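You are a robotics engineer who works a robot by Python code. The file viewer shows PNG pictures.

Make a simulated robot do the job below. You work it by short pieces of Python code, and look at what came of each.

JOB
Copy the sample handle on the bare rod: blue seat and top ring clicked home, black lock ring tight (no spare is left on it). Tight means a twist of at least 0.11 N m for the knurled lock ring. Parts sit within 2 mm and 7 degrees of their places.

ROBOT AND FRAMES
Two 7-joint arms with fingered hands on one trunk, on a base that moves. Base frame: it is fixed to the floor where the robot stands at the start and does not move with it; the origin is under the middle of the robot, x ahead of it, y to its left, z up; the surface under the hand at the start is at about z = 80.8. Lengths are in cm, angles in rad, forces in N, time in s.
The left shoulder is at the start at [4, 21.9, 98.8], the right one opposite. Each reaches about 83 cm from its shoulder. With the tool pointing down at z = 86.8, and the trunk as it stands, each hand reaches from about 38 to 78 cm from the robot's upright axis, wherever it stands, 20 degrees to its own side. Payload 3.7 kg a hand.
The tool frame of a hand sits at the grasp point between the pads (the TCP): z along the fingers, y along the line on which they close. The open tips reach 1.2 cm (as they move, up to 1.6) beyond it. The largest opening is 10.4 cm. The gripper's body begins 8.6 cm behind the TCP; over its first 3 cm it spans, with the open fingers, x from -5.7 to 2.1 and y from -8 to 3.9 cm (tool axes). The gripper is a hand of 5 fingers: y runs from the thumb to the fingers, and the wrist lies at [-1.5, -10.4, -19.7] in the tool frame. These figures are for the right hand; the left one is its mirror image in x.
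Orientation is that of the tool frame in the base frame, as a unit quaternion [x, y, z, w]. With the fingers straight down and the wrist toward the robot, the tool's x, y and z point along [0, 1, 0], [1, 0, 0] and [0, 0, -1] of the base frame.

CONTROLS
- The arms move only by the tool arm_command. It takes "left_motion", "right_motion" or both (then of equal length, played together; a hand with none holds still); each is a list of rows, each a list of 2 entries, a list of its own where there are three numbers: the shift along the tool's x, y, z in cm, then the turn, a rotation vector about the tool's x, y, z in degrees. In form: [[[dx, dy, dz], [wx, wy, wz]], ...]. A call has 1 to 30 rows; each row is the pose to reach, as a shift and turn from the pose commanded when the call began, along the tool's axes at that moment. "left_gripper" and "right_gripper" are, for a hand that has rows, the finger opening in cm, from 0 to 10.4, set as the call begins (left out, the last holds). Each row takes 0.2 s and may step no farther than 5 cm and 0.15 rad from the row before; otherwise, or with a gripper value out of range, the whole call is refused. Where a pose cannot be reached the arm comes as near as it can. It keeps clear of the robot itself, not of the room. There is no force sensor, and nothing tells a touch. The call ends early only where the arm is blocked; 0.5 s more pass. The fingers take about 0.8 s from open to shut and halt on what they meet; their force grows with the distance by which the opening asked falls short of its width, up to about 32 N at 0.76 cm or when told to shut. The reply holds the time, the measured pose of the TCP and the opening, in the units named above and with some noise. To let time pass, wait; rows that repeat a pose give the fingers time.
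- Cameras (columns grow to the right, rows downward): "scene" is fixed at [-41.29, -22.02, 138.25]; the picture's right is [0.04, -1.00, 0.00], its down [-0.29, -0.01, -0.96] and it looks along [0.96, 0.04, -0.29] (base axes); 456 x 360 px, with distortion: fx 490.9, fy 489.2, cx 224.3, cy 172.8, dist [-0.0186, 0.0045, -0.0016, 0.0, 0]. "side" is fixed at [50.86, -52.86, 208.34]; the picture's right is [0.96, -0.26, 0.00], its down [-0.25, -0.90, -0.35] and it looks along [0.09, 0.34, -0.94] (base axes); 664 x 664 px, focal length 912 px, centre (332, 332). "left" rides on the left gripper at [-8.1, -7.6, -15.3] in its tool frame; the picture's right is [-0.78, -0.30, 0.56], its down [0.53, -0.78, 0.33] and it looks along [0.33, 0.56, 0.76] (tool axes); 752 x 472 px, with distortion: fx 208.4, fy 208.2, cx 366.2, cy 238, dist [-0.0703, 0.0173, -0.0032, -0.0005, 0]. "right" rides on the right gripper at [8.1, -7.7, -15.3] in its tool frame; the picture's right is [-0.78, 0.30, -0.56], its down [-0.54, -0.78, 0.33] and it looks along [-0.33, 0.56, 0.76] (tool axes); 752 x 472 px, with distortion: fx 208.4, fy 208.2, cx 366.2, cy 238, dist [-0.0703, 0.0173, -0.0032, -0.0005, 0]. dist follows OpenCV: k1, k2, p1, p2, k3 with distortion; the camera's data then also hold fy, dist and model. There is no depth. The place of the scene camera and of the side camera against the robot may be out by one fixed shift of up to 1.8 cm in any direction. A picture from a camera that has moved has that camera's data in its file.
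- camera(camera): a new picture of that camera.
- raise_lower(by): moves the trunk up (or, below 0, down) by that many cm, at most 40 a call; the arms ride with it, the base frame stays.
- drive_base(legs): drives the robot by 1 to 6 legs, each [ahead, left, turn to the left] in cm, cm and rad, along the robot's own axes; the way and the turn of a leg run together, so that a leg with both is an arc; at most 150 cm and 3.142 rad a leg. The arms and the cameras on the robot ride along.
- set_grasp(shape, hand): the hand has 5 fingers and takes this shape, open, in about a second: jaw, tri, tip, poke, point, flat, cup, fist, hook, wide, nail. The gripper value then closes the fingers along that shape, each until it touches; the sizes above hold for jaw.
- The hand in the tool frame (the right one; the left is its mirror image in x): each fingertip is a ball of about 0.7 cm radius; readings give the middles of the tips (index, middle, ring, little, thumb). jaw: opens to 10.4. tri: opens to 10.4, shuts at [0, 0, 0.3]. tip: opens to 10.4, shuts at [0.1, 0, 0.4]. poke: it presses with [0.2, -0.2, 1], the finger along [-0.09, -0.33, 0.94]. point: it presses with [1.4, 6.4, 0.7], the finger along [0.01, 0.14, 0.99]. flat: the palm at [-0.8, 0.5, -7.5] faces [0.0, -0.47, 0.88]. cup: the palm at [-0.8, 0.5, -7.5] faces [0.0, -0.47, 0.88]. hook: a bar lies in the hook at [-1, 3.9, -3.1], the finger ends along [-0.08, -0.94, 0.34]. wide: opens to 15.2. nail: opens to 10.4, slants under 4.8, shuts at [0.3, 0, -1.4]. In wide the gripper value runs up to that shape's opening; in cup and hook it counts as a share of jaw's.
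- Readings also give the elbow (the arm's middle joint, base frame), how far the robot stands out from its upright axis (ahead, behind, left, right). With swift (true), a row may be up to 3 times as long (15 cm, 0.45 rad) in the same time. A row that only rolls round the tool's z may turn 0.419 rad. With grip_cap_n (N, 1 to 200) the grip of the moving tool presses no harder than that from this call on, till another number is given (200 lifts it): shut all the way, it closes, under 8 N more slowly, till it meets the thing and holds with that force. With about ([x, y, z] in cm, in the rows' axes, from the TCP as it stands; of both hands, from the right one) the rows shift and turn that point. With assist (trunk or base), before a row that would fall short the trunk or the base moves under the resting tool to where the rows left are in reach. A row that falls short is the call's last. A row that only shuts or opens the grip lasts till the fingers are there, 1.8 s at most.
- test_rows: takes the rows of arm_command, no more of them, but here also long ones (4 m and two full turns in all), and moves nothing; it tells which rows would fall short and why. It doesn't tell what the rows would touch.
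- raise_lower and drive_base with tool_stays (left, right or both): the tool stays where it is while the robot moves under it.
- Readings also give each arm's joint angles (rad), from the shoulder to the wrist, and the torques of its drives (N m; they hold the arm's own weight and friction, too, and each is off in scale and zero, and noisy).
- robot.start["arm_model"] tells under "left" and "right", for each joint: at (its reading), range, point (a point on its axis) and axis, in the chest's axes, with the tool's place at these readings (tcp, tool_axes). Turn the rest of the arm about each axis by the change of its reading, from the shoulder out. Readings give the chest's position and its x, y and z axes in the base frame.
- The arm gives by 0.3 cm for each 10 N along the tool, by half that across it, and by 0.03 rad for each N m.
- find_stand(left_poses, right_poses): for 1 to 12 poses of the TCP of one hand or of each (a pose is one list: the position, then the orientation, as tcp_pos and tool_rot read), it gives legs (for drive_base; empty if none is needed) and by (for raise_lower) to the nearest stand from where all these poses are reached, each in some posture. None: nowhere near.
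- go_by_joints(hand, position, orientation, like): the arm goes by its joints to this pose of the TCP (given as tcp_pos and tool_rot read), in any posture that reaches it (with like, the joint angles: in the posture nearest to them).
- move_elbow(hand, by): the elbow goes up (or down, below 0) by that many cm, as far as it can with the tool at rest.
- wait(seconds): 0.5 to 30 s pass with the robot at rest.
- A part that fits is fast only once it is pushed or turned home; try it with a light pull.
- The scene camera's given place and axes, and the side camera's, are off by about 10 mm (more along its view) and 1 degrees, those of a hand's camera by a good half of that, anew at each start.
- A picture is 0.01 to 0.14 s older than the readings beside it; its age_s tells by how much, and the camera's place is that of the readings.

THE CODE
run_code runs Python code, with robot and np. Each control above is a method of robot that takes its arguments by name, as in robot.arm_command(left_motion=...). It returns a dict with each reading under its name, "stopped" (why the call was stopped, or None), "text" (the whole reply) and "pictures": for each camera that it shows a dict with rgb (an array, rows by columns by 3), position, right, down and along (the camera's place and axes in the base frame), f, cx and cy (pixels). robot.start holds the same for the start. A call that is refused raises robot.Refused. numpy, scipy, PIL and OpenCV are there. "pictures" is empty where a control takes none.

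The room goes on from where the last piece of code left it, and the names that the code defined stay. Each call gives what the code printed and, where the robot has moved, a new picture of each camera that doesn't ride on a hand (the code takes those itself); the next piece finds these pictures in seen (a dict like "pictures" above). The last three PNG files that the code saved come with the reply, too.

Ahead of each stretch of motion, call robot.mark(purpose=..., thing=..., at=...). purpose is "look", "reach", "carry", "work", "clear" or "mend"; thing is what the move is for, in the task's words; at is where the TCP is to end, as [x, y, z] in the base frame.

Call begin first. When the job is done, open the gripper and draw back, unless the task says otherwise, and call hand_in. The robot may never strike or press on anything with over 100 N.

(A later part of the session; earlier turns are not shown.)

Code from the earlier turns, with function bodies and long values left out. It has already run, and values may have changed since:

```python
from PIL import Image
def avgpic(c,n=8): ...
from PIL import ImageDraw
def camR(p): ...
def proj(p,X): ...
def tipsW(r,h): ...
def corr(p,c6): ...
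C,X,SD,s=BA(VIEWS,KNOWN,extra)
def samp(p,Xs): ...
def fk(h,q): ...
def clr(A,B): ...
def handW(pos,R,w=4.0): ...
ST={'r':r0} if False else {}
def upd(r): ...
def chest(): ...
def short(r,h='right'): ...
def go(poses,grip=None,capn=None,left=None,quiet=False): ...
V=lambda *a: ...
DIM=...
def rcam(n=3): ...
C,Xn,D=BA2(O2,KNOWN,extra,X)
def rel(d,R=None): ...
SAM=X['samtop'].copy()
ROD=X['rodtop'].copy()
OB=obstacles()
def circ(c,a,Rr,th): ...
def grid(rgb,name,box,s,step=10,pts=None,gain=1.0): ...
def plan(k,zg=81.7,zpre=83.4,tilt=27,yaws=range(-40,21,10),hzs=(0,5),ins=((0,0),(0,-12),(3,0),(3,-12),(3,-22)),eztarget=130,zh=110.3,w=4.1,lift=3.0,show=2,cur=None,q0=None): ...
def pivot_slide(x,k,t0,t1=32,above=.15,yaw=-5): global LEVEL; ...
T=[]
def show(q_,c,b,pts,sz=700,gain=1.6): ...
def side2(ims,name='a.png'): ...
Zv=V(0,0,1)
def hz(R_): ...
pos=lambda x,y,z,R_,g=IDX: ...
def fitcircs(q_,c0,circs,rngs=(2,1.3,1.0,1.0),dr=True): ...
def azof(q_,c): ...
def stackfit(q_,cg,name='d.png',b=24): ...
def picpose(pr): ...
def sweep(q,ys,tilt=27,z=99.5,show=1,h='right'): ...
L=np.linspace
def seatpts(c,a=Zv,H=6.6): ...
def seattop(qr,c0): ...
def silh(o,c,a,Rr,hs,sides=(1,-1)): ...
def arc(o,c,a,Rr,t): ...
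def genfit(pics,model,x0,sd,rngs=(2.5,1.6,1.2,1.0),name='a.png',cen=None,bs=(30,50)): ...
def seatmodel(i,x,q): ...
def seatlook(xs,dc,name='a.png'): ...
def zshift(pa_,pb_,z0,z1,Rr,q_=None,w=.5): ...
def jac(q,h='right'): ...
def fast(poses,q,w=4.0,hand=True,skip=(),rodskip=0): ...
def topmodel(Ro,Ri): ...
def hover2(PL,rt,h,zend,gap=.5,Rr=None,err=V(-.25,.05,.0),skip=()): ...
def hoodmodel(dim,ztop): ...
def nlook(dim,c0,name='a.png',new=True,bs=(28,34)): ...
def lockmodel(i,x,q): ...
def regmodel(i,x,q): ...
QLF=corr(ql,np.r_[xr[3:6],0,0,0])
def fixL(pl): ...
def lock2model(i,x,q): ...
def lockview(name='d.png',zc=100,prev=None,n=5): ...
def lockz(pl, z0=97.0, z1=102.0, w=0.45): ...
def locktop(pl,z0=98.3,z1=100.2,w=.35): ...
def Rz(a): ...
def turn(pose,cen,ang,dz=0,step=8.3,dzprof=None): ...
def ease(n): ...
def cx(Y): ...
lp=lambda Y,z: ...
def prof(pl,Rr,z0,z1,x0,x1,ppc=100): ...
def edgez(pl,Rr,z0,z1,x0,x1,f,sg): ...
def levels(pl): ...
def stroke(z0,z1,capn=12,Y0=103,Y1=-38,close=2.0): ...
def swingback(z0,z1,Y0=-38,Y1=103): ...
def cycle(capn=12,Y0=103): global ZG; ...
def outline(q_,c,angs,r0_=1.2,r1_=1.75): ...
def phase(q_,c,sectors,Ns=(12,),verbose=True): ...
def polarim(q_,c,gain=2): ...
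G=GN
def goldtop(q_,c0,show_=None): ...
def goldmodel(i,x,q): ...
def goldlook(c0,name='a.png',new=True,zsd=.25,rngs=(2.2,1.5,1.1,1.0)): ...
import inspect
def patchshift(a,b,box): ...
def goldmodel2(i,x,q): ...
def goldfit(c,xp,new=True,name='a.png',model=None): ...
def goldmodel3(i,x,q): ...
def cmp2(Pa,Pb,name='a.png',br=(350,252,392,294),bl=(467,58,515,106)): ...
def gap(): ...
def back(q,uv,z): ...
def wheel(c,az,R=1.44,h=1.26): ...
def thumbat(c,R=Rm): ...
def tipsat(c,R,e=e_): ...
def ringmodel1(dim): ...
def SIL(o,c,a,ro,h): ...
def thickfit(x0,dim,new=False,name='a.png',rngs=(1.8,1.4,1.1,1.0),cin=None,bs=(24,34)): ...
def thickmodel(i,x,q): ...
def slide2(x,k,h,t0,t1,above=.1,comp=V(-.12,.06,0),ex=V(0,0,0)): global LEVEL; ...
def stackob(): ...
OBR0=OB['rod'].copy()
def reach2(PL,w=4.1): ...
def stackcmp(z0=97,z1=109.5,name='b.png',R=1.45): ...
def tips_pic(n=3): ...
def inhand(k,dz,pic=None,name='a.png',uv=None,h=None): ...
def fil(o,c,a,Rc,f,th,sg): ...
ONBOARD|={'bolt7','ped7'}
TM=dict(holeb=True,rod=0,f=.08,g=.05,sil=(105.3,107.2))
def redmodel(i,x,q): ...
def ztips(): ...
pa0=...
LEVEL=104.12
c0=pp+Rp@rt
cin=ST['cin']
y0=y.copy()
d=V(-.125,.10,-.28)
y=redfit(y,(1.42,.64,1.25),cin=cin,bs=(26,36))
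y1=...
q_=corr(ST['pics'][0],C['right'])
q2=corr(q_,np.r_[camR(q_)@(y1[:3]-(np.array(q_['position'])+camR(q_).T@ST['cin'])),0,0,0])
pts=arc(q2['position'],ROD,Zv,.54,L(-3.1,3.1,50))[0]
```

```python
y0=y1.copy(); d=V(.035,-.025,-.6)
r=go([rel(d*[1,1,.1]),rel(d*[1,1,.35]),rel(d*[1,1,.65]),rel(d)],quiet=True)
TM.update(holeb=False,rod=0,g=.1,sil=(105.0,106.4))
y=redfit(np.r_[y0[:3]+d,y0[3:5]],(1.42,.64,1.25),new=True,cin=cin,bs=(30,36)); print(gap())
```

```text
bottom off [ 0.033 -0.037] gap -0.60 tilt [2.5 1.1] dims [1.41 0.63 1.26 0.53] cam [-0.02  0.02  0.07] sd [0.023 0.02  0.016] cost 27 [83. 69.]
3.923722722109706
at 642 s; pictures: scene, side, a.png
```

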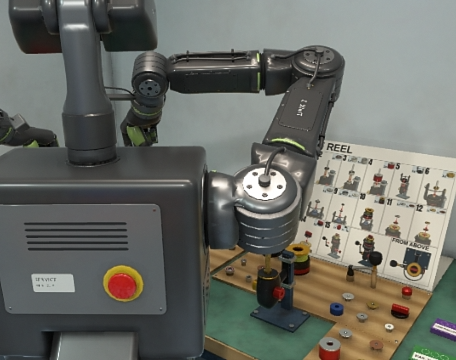

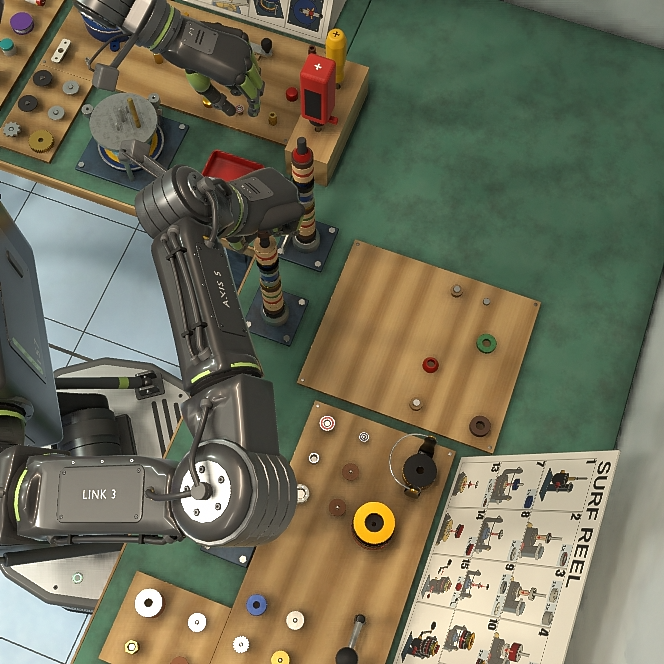

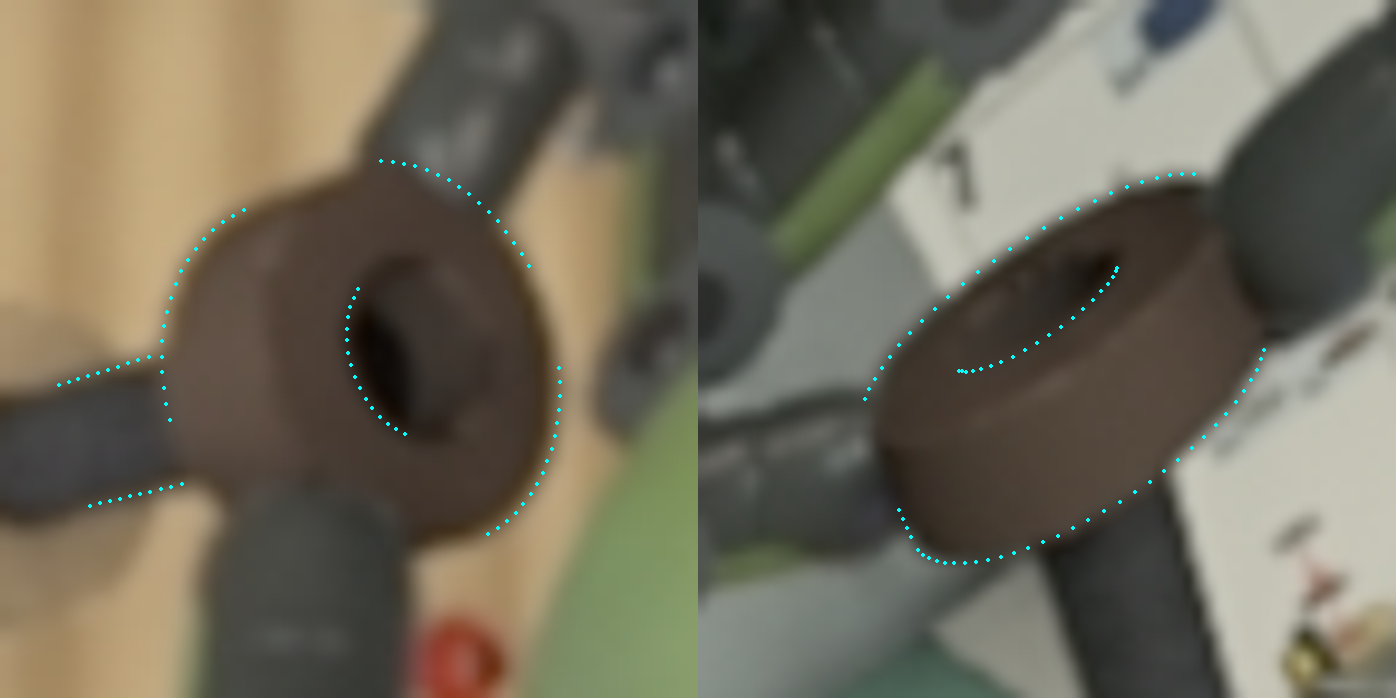

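```python
xt=y.copy(); xt[:2]=ROD[:2]+[.03,-.03]
for t1 in (6,12,18): P=pivot_slide(xt,'brown3',-4,t1,above=.1)
r=slide2(xt,'brown3',1.27,-4,16,above=.1,comp=V(-.05,.04,0),ex=V(-.03,.035,0))
```

```text
rod clearance [0.62, 0.54, 0.14, -0.18, -0.12, -0.07]
slide 4.08 {'arm': 11.4, 'rod': 99.0, 'hand': 99.0, 'part': 99.0, 'mg': 0.45, 'q6': 1.18, 'er': 0.0, 'ez': 123.2}
rod clearance [0.62, 0.54, 0.16, -0.08, 0.03, 0.09]
slide 4.08 {'arm': 11.0, 'rod': 99.0, 'hand': 99.0, 'part': 99.0, 'mg': 0.45, 'q6': 1.12, 'er': 0.0, 'ez': 121.8}
rod clearance [0.62, 0.54, 0.19, 0.02, 0.17, 0.25]
slide 4.08 {'arm': 10.7, 'rod': 99.0, 'hand': 99.0, 'part': 99.0, 'mg': 0.45, 'q6': 1.05, 'er': 0.0, 'ez': 120.4}
rod clearance [0.62, 0.54, 0.18, -0.01, 0.13, 0.2]
slide 4.06 {'arm': 10.8, 'rod': 99.0, 'hand': 99.0, 'part': 99.0, 'mg': 0.45, 'q6': 1.07, 'er': 0.0, 'ez': 120.9}
t 643.8 stop None tcp [ 56.76  -0.09 103.87] err [-0.2    0.08   0.001] rot [-0.13 -0.31 -0.03] w 2.16 elbow [47.25, -40.12, 120.7] chest z 112.39
   q [1.876, 0.564, -1.543, 2.079, 1.419, -1.087, 1.197] tq [11.78, -0.97, 5.58, -0.16, -0.06, 0.48, -0.01] tips [0.28, 1.91, -1.31] [0.18, -1.92, -1.56]
gap 3.839453086052752
at 644 s; pictures: scene, side, c.png
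```

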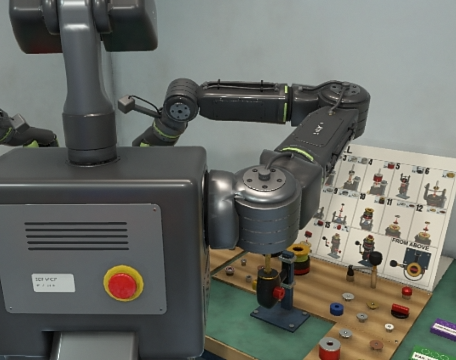

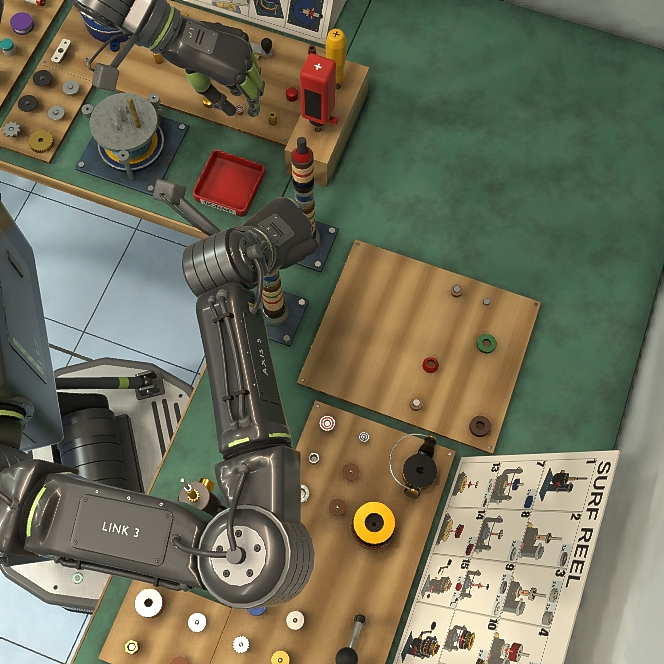

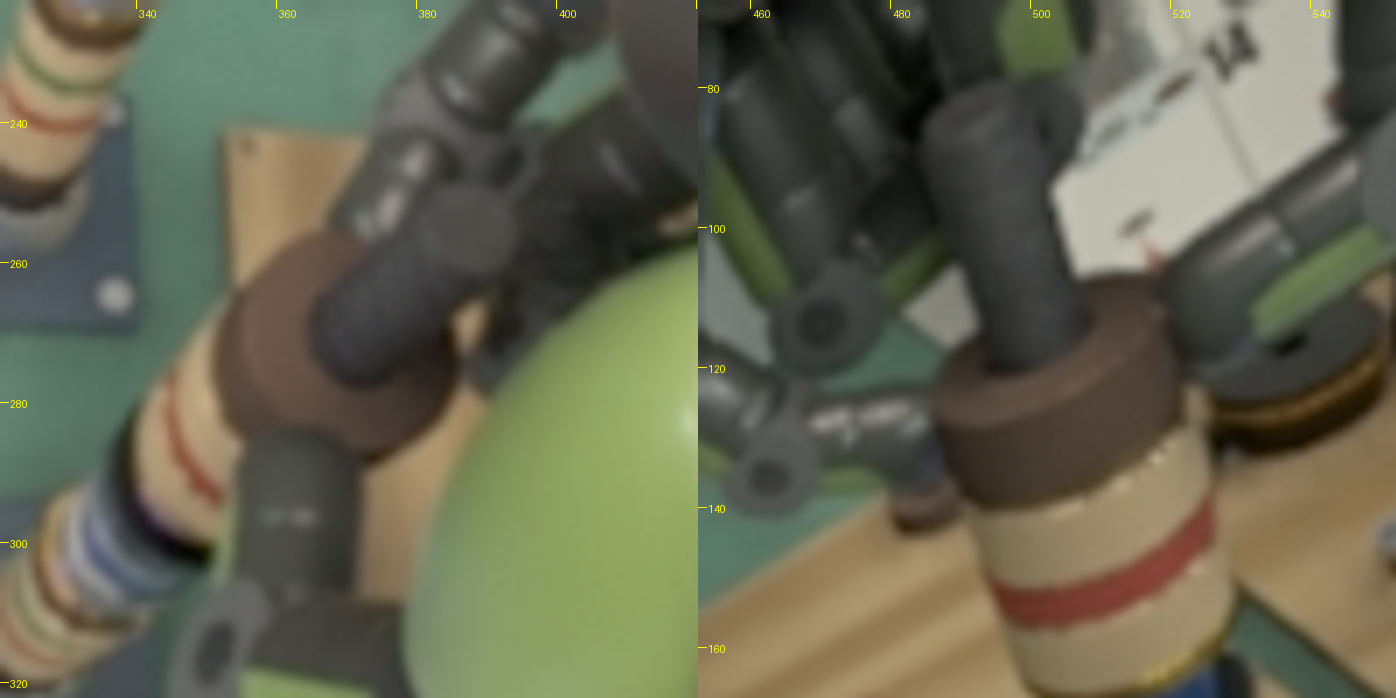

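```python
ONBOARD.discard('brown3'); print(LEVEL); OB['rod']=np.r_[OBR0,stackob()]
pl=fixL(avgpic('left',6)); cS=V(*SAM[:2],105.9); cB=V(*X['cone'][:2],81.3)
def conepts(c,z0,prof_,n=40): return np.concatenate([circ(V(c[0],c[1],z0+z),Zv,r_,L(0,6.28,n)) for z,r_ in prof_])
a=show(pl,cS,22,conepts(cS,105.4,[(0,1.15),(1.1,.72)],24),700,1.5)
b=show(pa0,cB,22,conepts(cB,80.8,[(0,1.15),(1.1,.72)],24),700,1.5)
c=show(pl,cS,22,None,700,1.5); d_=show(pa0,cB,22,None,700,1.5)
Image.fromarray(np.concatenate([np.concatenate([a,b],1),np.concatenate([c,d_],1)],0)).save('a.png'); print(SAM, np.array(pa0['position'])-cB)
```

```text
105.39
[ 64.384  10.417 108.742] [-7.447  0.746 13.965]
at 644 s; pictures: a.png
```

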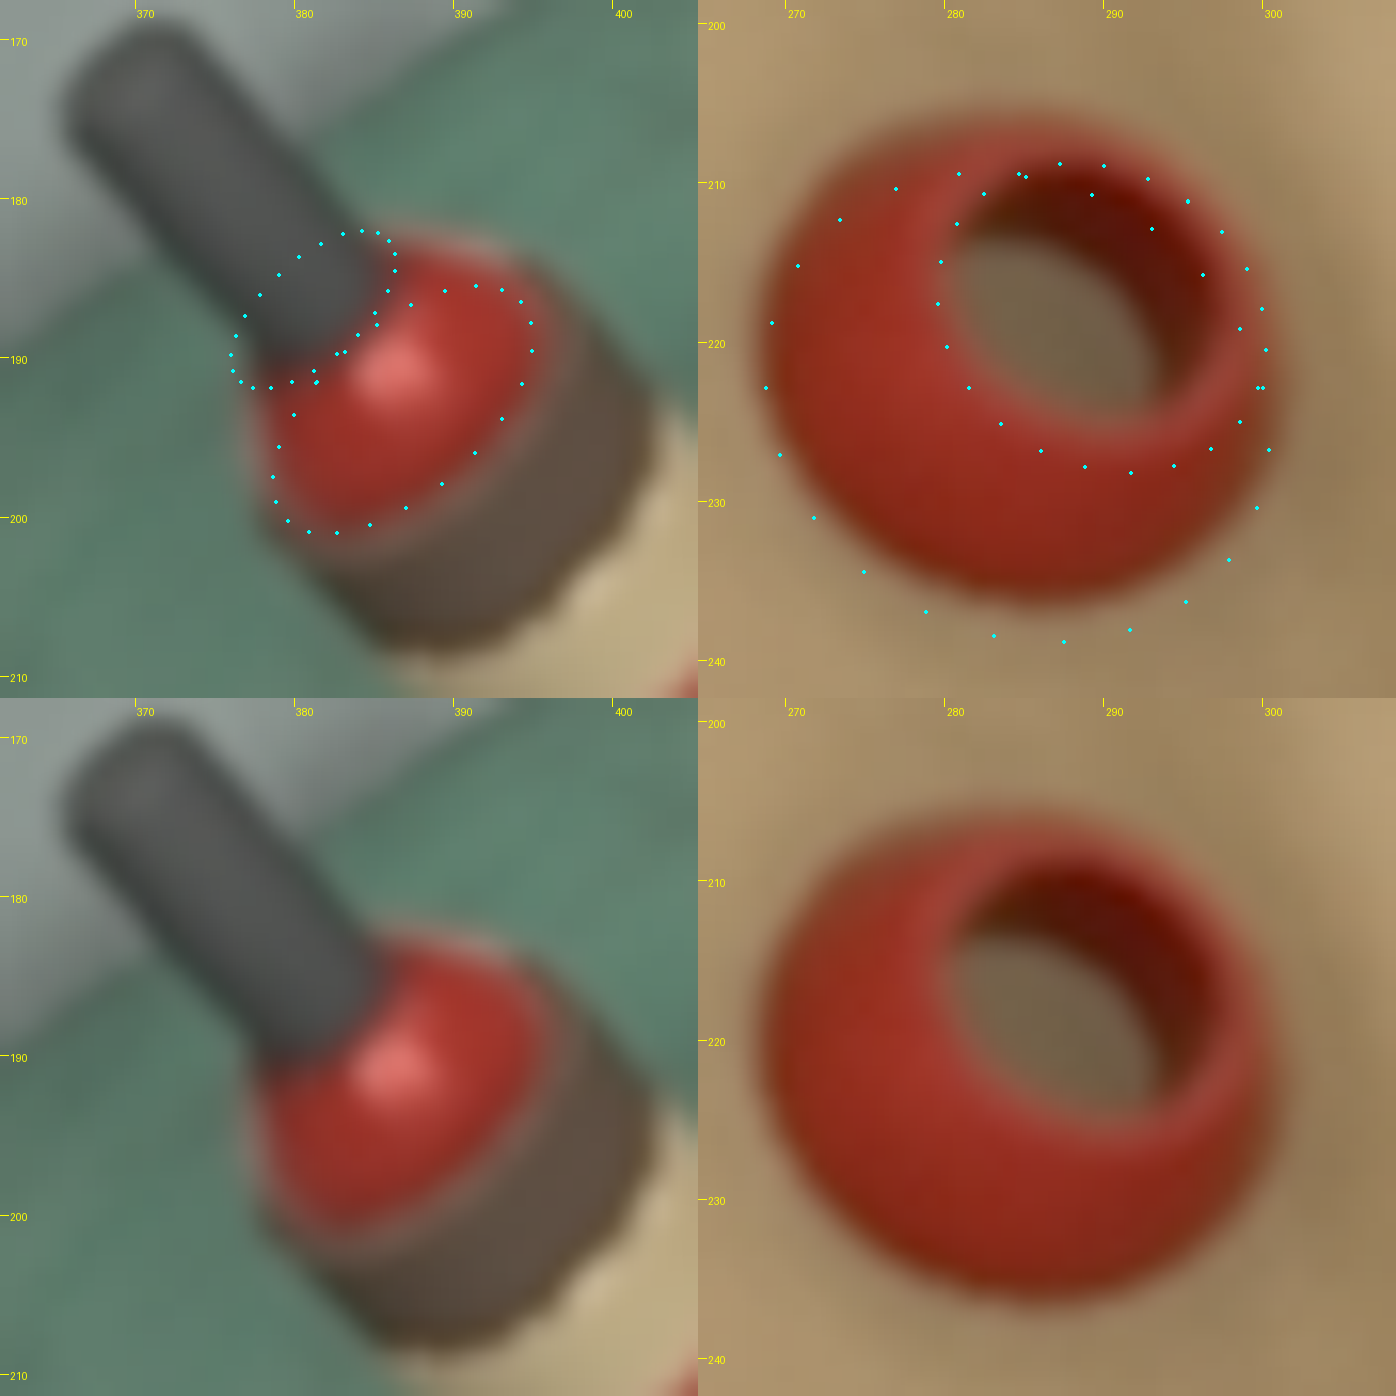

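```python
def conemodel0(i,x,q):
    c=V(x[0],x[1],80.8); o=q['position']; ro,rt_,ri,h=x[2:6]
    return [arc(o,c+[0,0,.05],Zv,ro,L(-1.7,1.7,40)),arc(o,c+[0,0,h],Zv,ri,L(-3.1,3.1,40)),arc(o,c+[0,0,.02],Zv,ri,np.pi+L(-.9,.9,14)),arc(o,c+[0,0,h-.03],Zv,rt_,np.pi+L(-.5,.5,10))]
c_=back(pa0,V(284.5,221),80.8)
xc,e=genfit2([pa0],conemodel0,np.r_[c_[:2],1.2,.8,.62,1.0],[.3,.3,.1,.1,.05,.2],cen=cB,bs=(22,),csd=(.001,),rngs=(2.5,2,1.5,1.2,1),name='b.png'); print(xc[:6],e[:6])
# sample silhouette: r(z) by unrolling through the axis plane
zs=np.arange(105.0,107.3,.02); d_=QLF['position'][:2]-SAM[:2]; d_/=np.linalg.norm(d_); t_=V(-d_[1],d_[0],0)
xs=np.arange(-1.8,1.8,.01); Xs=V(*SAM[:2],0)+xs[None,:,None]*t_+zs[::-1,None,None]*Zv
im=np.clip(samp(pl,Xs)*1.5,0,255).astype(np.uint8); im=Image.fromarray(im).resize((1080,690),Image.BICUBIC); dr=ImageDraw.Draw(im)
for z in np.arange(105.0,107.3,.2): Y=(107.3-z)*300; dr.line([(0,Y),(30,Y)],fill='yellow'); dr.text((32,Y-5),'%.1f'%z,fill='yellow')
for x_ in np.arange(-1.6,1.7,.2): Xp=(x_+1.8)*300; dr.line([(Xp,0),(Xp,20)],fill='yellow'); dr.text((Xp-8,22),'%.1f'%x_,fill='yellow')
im.save('c.png'); print(np.degrees(np.arctan2(QLF['position'][2]-106,np.linalg.norm(QLF['position'][:2]-SAM[:2]))))
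```

```text
[ 76.998 -13.975   1.184   0.635   0.605   0.951] [0.008 0.004 0.006 0.012 0.004 0.018]
30.015209617950468
at 644 s; pictures: b.png, c.png
```

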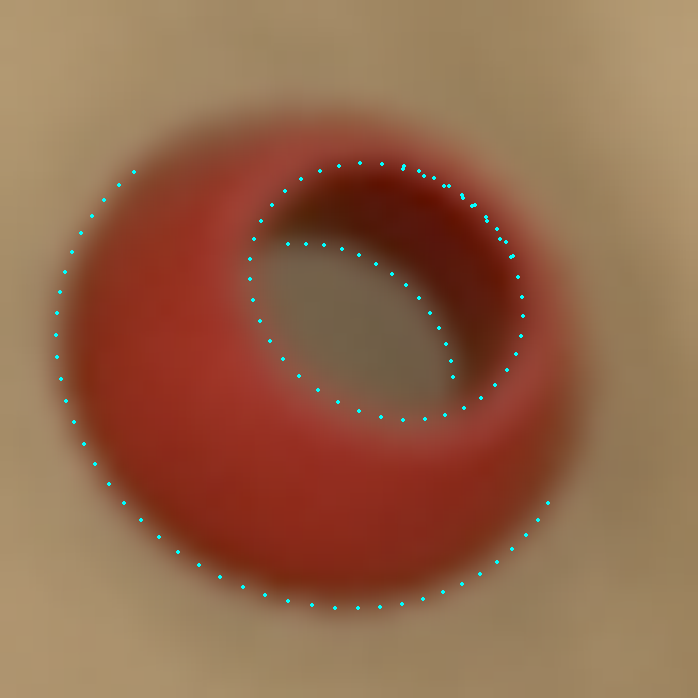

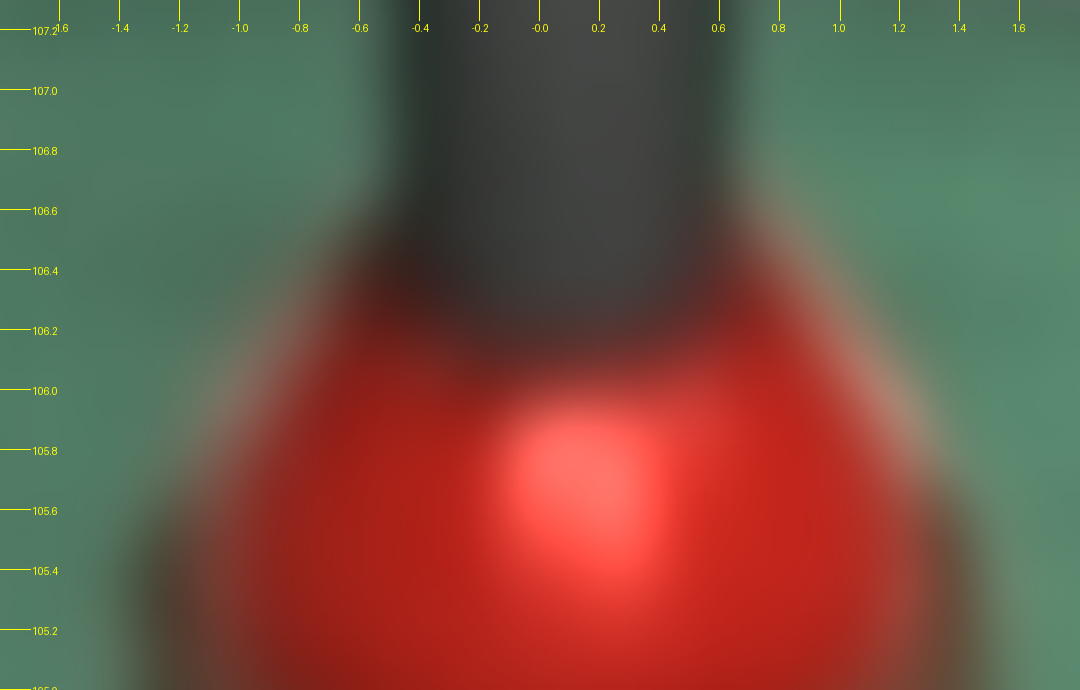

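```python
k='cone'; DIM['cone']=(1.19,.605,.98); X['cone']=V(76.93,-14.03,81.7)
PL=plan(k,yr=24,zg=81.4,zpre=82.7,tilt=12,yaws=(0,8,15,22),hzs=(0,),ins=((0,0),(-3,0)),eztarget=127,w=3.4,lift=3,show=3)
print([round(float(clr(handW(p_,R_,3.4),OB['rod'])),1) for p_,R_ in PL['pb'][:5]])
pb=PL['pb']; PL['pb']=[(p_+V(.17,0,0)*min(1,i/6),R_) for i,(p_,R_) in enumerate(pb)]
r=reach2(PL,3.5); R1=PL['R']; zt=ztips()
def conemodel(i,x,q):
    c=V(x[0],x[1],ST['zc']); o=q['position']; ro,ri,h=x[2:5]
    return [arc(o,c+[0,0,.05],Zv,ro,L(-1.7,ST.get('a1',1.7),36)),arc(o,c+[0,0,h],Zv,ri,L(-3.1,3.1,40)),arc(o,c+[0,0,.02],Zv,ri,np.pi+L(-.8,.8,12))]
def conehand(zt,uv=None,name='c.png'):
    pr_=avgpic('right',4); q_=corr(pr_,C['right']); pp,Rp=picpose(pr_); g=pp+Rp@G; ST['zc']=g[2]+80.8-zt
    rgb=np.asarray(q_['rgb'],float); red=(rgb[...,0]-1.9*rgb[...,1]>0); u0=proj(q_,V(g[0],g[1],ST['zc']+.3))[0].astype(int)
    m=np.zeros_like(red); m[u0[1]-28:u0[1]+28,u0[0]-28:u0[0]+28]=True; yy,xx=np.nonzero(red&m)
    uv=V((xx.min()+xx.max())/2,(yy.min()+yy.max())/2) if uv is None else V(*uv)
    c_=back(q_,uv,ST['zc']+.2)
    x,e=genfit2([q_],conemodel,np.r_[c_[:2],1.185,.605,.95],[.3,.3,.02,.01,.03],cen=c_,bs=(24,),csd=(.001,),rngs=(2.5,2,1.5,1.2,1),name=name)
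    c=V(x[0],x[1],ST['zc']+.98); d=c-g; ex,ey=hz(Rp)
    print('px',np.round(proj(q_,c)[0],1),'side %.2f along %.2f'%(d@ex,d@ey),'world',np.round(d[:2],2),'tool',np.round(Rp.T@(c-pp),2),'dims',np.round(x[2:5],2))
    return d,Rp.T@(c-pp)
d,rt=conehand(zt); stackcmp()
```

```text
cone cost 41.8 yaw 22 hz 0 side 0 dy 0 {'arm': 5.3, 'rod': 3.6, 'hand': 3.8, 'part': 1.51, 'mg': 0.45, 'q6': 0.62, 'er': 0.0, 'ez': 107.2} {'arm': 5.6, 'rod': 4.9, 'hand': 4.4, 'part': 2.02, 'mg': 0.49, 'q6': 0.64, 'er': 0.0, 'ez': 124.5}
cone cost 42.4 yaw 22 hz 0 side -3 dy 0 {'arm': 5.3, 'rod': 3.6, 'hand': 3.8, 'part': 1.51, 'mg': 0.45, 'q6': 0.62, 'er': 0.0, 'ez': 107.2} {'arm': 5.6, 'rod': 3.9, 'hand': 4.4, 'part': 2.02, 'mg': 0.49, 'q6': 0.64, 'er': 0.0, 'ez': 124.3}
cone cost 43.0 yaw 15 hz 0 side 0 dy 0 {'arm': 5.5, 'rod': 3.5, 'hand': 3.7, 'part': 1.97, 'mg': 0.45, 'q6': 0.64, 'er': 0.0, 'ez': 107.6} {'arm': 5.7, 'rod': 4.8, 'hand': 4.3, 'part': 2.39, 'mg': 0.49, 'q6': 0.66, 'er': 0.0, 'ez': 124.2}
[0.8, 1.9, 3.6, 5.9, 7.2]
t 647.7 stop None tcp [ 77.03 -14.04  81.28] err [-0.076 -0.074  0.05 ] rot [-0.05 -0.2   0.12] w 3.62 elbow [47.45, -41.47, 107.9] chest z 112.61
   q [1.403, 0.611, -1.703, 1.367, 1.353, -0.651, 0.532] tq [15.88, 0.16, 6.15, 1.3, -0.11, 0.61, 0.03] tips [0.21, 2.56, -1.48] [0.11, -2.63, -1.52]
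tips [ 76.896 -14.037  82.784] [ 77.051 -14.196  82.781] [ 77.1  -14.03  82.7 ]
px [366.4 275.3] side -0.04 along 0.17 world [0.17 0.03] tool [ 0.01  0.14 -0.49] dims [1.18 0.62 0.97]
at 648 s; pictures: scene, side, c.png, b.png
```

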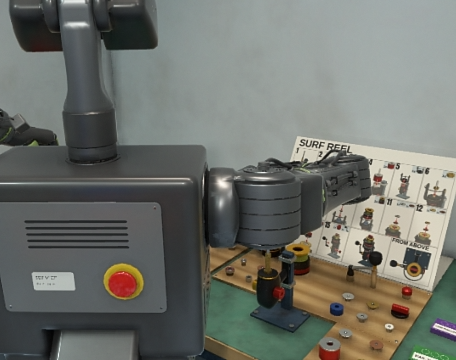

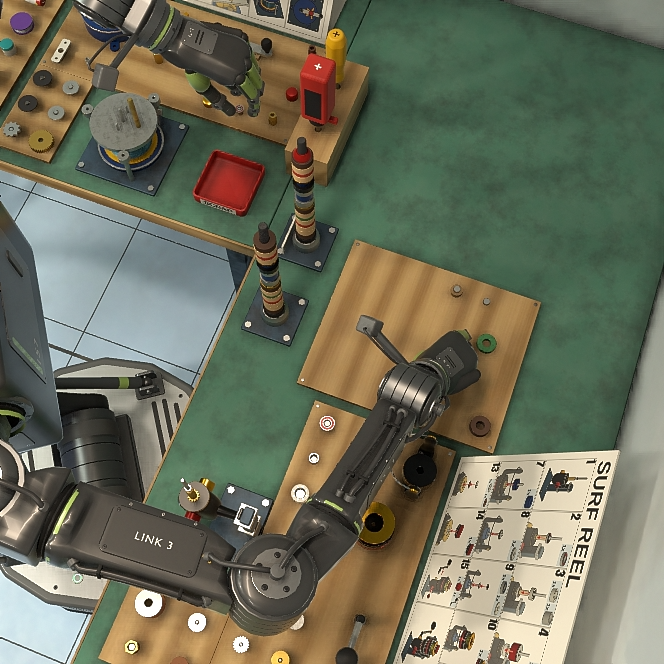

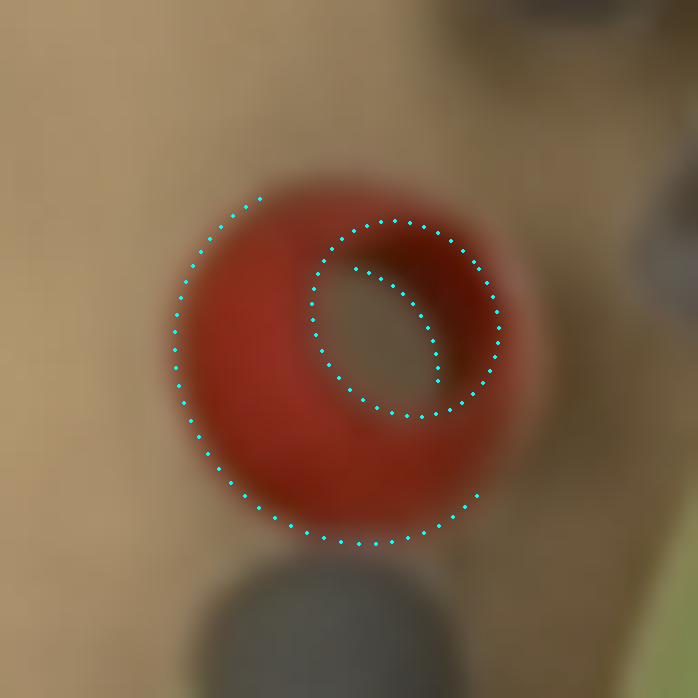

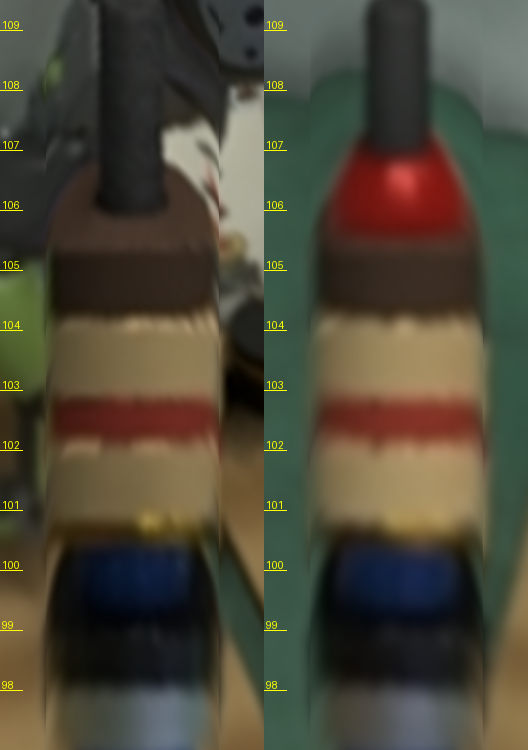

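```python
dz=81.43-zt
r=go([rel([d[0]*.9,d[1]*.9-.02,dz*.55]),rel([d[0]*.9,d[1]*.9-.02,dz*.85]),rel([d[0]*.9,d[1]*.9-.02,dz])]); zt=ztips()
d,rt=conehand(max(zt,81.45))
```

```text
t 648.6 stop None tcp [ 77.16 -14.03  80.25] err [-0.098 -0.068  0.355] rot [-0.06 -0.2   0.03] w 3.66 elbow [47.84, -41.29, 107.1] chest z 112.61
   q [1.379, 0.599, -1.702, 1.339, 1.351, -0.632, 0.517] tq [14.75, -0.8, 5.89, 1.36, -0.12, 0.49, 0.01] tips [0.21, 2.56, -1.48] [0.11, -2.63, -1.52]
tips [ 77.231 -14.062  81.549] [ 77.181 -14.186  81.751] [ 77.251 -14.026  81.365]
px [370.1 272.4] side 0.08 along -0.01 world [-0.04  0.07] tool [ 0.37 -0.04 -1.64] dims [1.17 0.61 0.94]
at 649 s; pictures: scene, side, c.png
```

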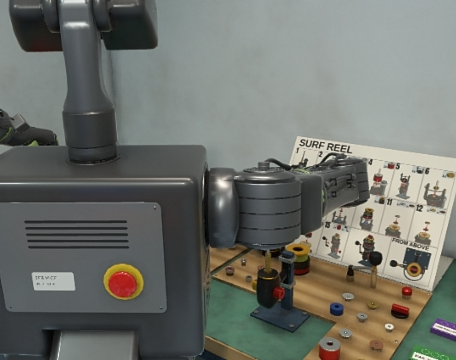

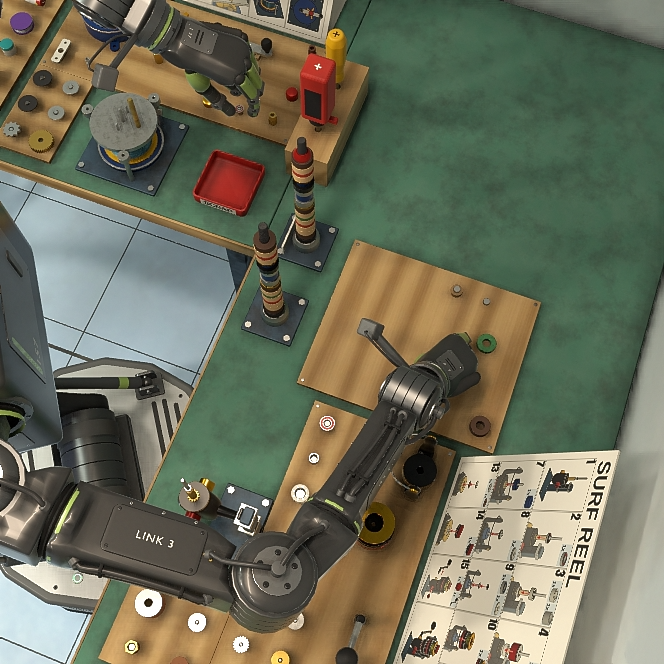

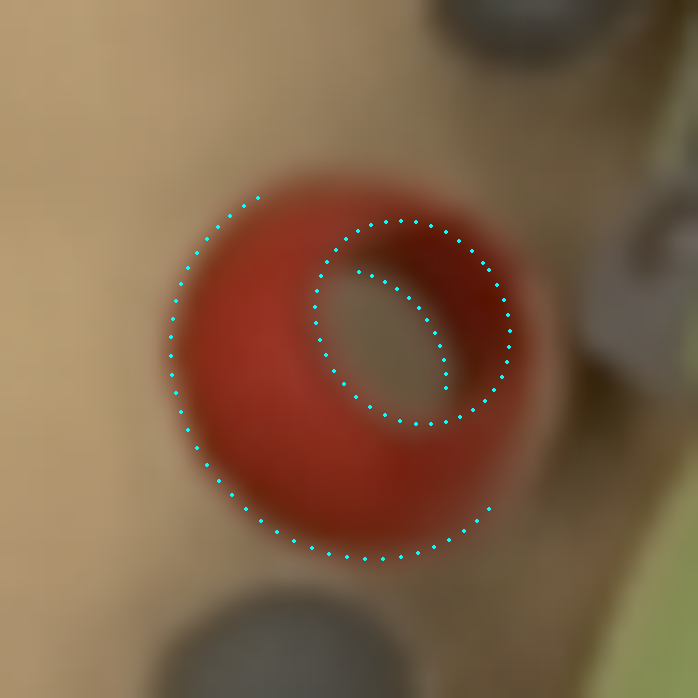

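```python
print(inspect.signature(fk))
ch=chest()
qa=np.array([1.403, 0.611, -1.703, 1.367, 1.353, -0.651, 0.532]); qb=np.array(ST['r']['right_joint angles'])
fa,fb=fk('right',qa,ch),fk('right',qb,ch); print(fa[0],fb[0],fb[0]-fa[0])
print([np.round(tips_pic(1),2) for i in range(6)])
pl=fixL(avgpic('left',4)); T=tipsW(ST['r'],'right')
grid(rcam()['rgb'],'b.png',(310,215,430,335),6,step=0,gain=1.6)
Image.fromarray(show(pl,V(76.95,-14.05,81.5),24,T[[0,4]],700,1.6)).save('c.png')
```

```text
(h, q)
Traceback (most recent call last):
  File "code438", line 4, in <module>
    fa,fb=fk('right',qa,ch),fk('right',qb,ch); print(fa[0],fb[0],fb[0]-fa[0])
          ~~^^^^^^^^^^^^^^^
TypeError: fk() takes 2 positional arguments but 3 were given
at 649 s; pictures: none, as the robot has not moved
```

```python
fa,fb=fk('right',qa),fk('right',qb); print(np.array(fb[0])-np.array(fa[0]), ch)
print([np.round(tips_pic(1),2) for i in range(6)])
pl=fixL(avgpic('left',4)); T=tipsW(ST['r'],'right')
Image.fromarray(show(pl,V(76.95,-14.05,81.5),24,T[[0,4]],700,1.6)).save('c.png')
grid(rcam()['rgb'],'b.png',(310,215,430,335),6,step=0,gain=1.6)
```

```text
[ 0.199 -0.029 -1.186] [ 17.03  -2.93 112.61]
[array([ 77.23, -14.06,  81.55]), array([ 77.23, -14.06,  81.55]), array([ 77.23, -14.06,  81.55]), array([ 77.23, -14.06,  81.55]), array([ 77.23, -14.06,  81.55]), array([ 77.23, -14.06,  81.55])]
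at 649 s; pictures: a.png, c.png, b.png
```

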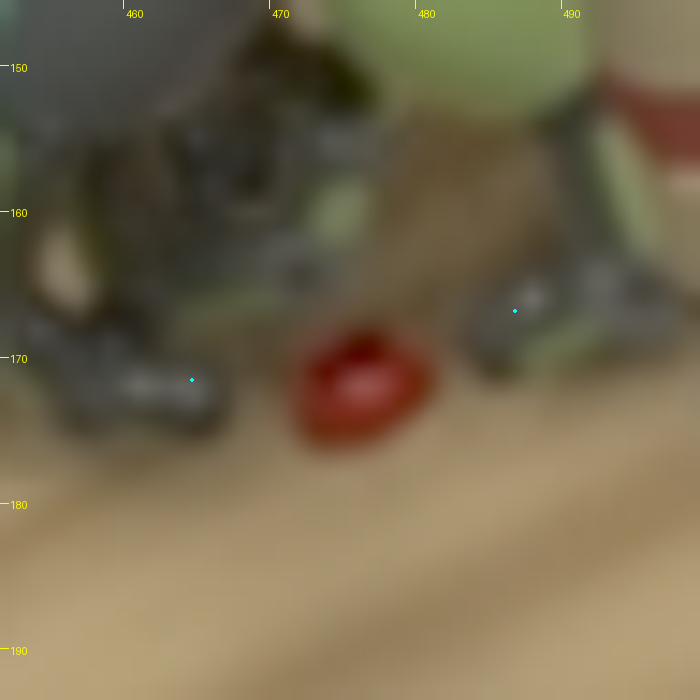

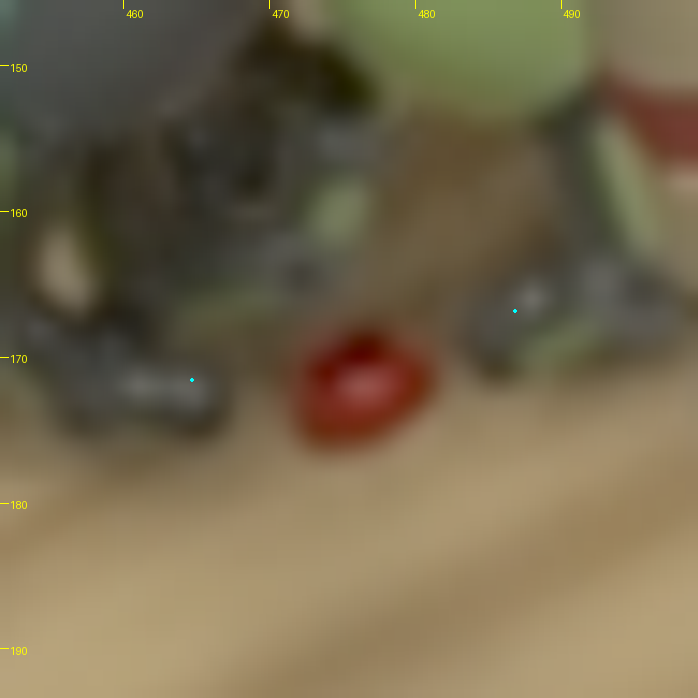

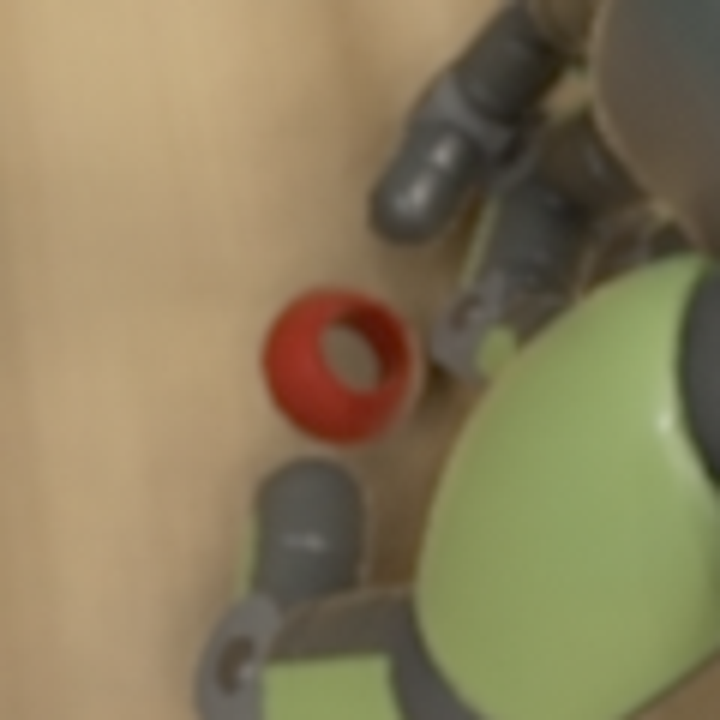

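```python
r=go([rel([-.02,.04,-.06])]*3,grip=1.35,capn=5); print('gap',gap()); zt=ztips()
ST['a1']=-.1; pa0=rcam(); d,rt=conehand(81.5,uv=(367.5,274.5))
grid(pa0['rgb'],'b.png',(335,240,405,310),10,step=10,gain=1.6)
```

```text
t 649.9 stop None tcp [ 77.09 -13.99  80.03] err [-0.148 -0.068  0.195] rot [-0.15 -0.13  0.04] w 2.15 elbow [47.51, -40.96, 106.96] chest z 112.61
   q [1.377, 0.597, -1.702, 1.337, 1.349, -0.632, 0.518] tq [14.53, 0.1, 5.44, 1.53, -0.05, 0.49, -0.05] tips [0.27, 1.76, -1.52] [0.26, -1.68, -1.58]
gap 3.4405377486666238
tips [ 77.16  -14.024  81.508] [ 77.147 -14.029  81.601] [ 77.231 -13.986  81.305]
px [371.6 270.6] side 0.02 along 0.17 world [0.15 0.08] tool [ 0.33  0.14 -1.72] dims [1.2  0.62 0.93]
at 650 s; pictures: scene, side, c.png, b.png
```

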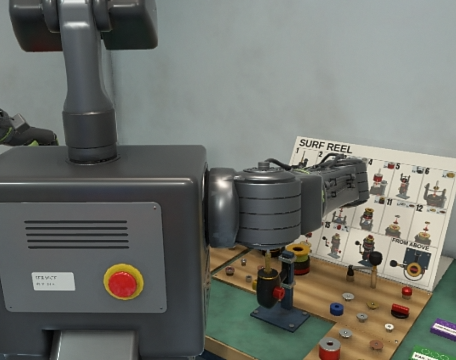

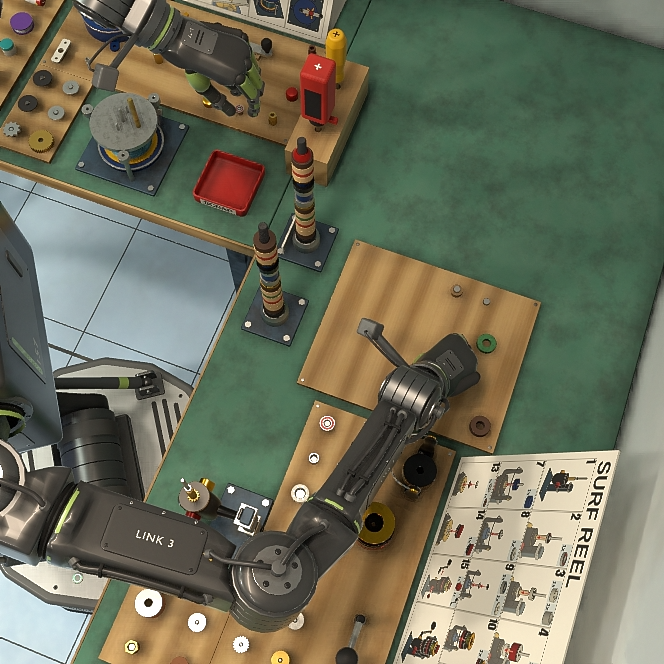

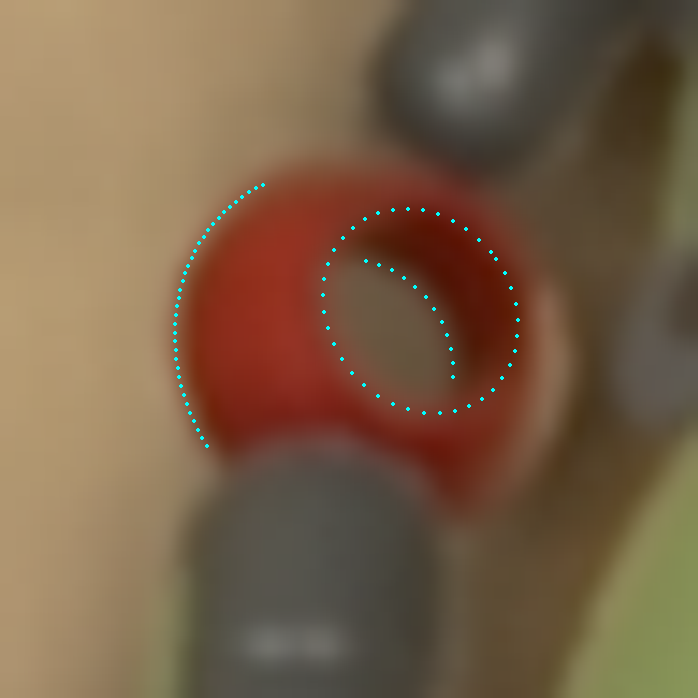

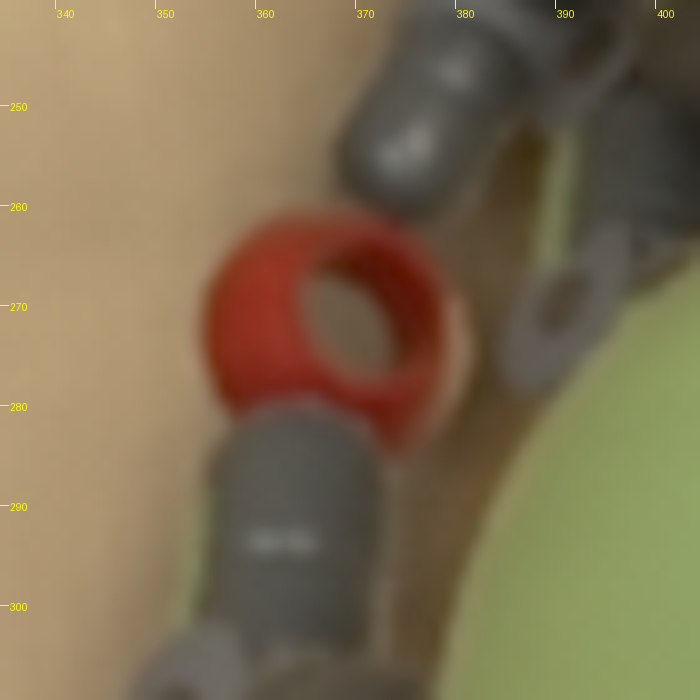

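```python
rr_=robot.camera(camera='right'); print(rr_['text'][:900])
pa0=rcam(); grid(pa0['rgb'],'b.png',(335,240,405,310),10,step=10,gain=1.6)
```

```text
taken
at 650 s; pictures: b.png
```

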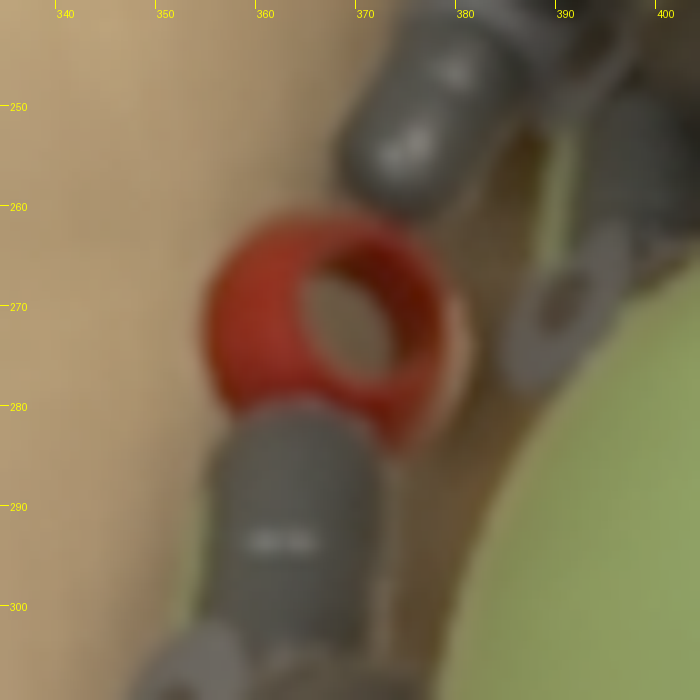

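```python
r=upd(robot.wait(seconds=0.5)); short(r); print('gap',gap())
pa1=rcam()
side2([np.asarray(grid(p_['rgb'],'b.png',(335,240,405,310),10,step=10,gain=1.6))[:698,:698] for p_ in (pa0,pa1)],'b.png')
```

```text
t 650.4 stop None tcp [ 77.11 -13.98  80.08] err [-0.128 -0.058  0.245] rot [-0.06 -0.2   0.03] w 2.01 elbow [47.51, -40.96, 106.96] chest z 112.61
   q [1.377, 0.597, -1.702, 1.337, 1.347, -0.632, 0.518] tq [14.43, -0.68, 5.24, 1.04, -0.03, 0.36, 0.0] tips [0.33, 1.71, -1.36] [0.26, -1.68, -1.58]
gap 3.397852262827211
at 650 s; pictures: scene, side, b.png
```

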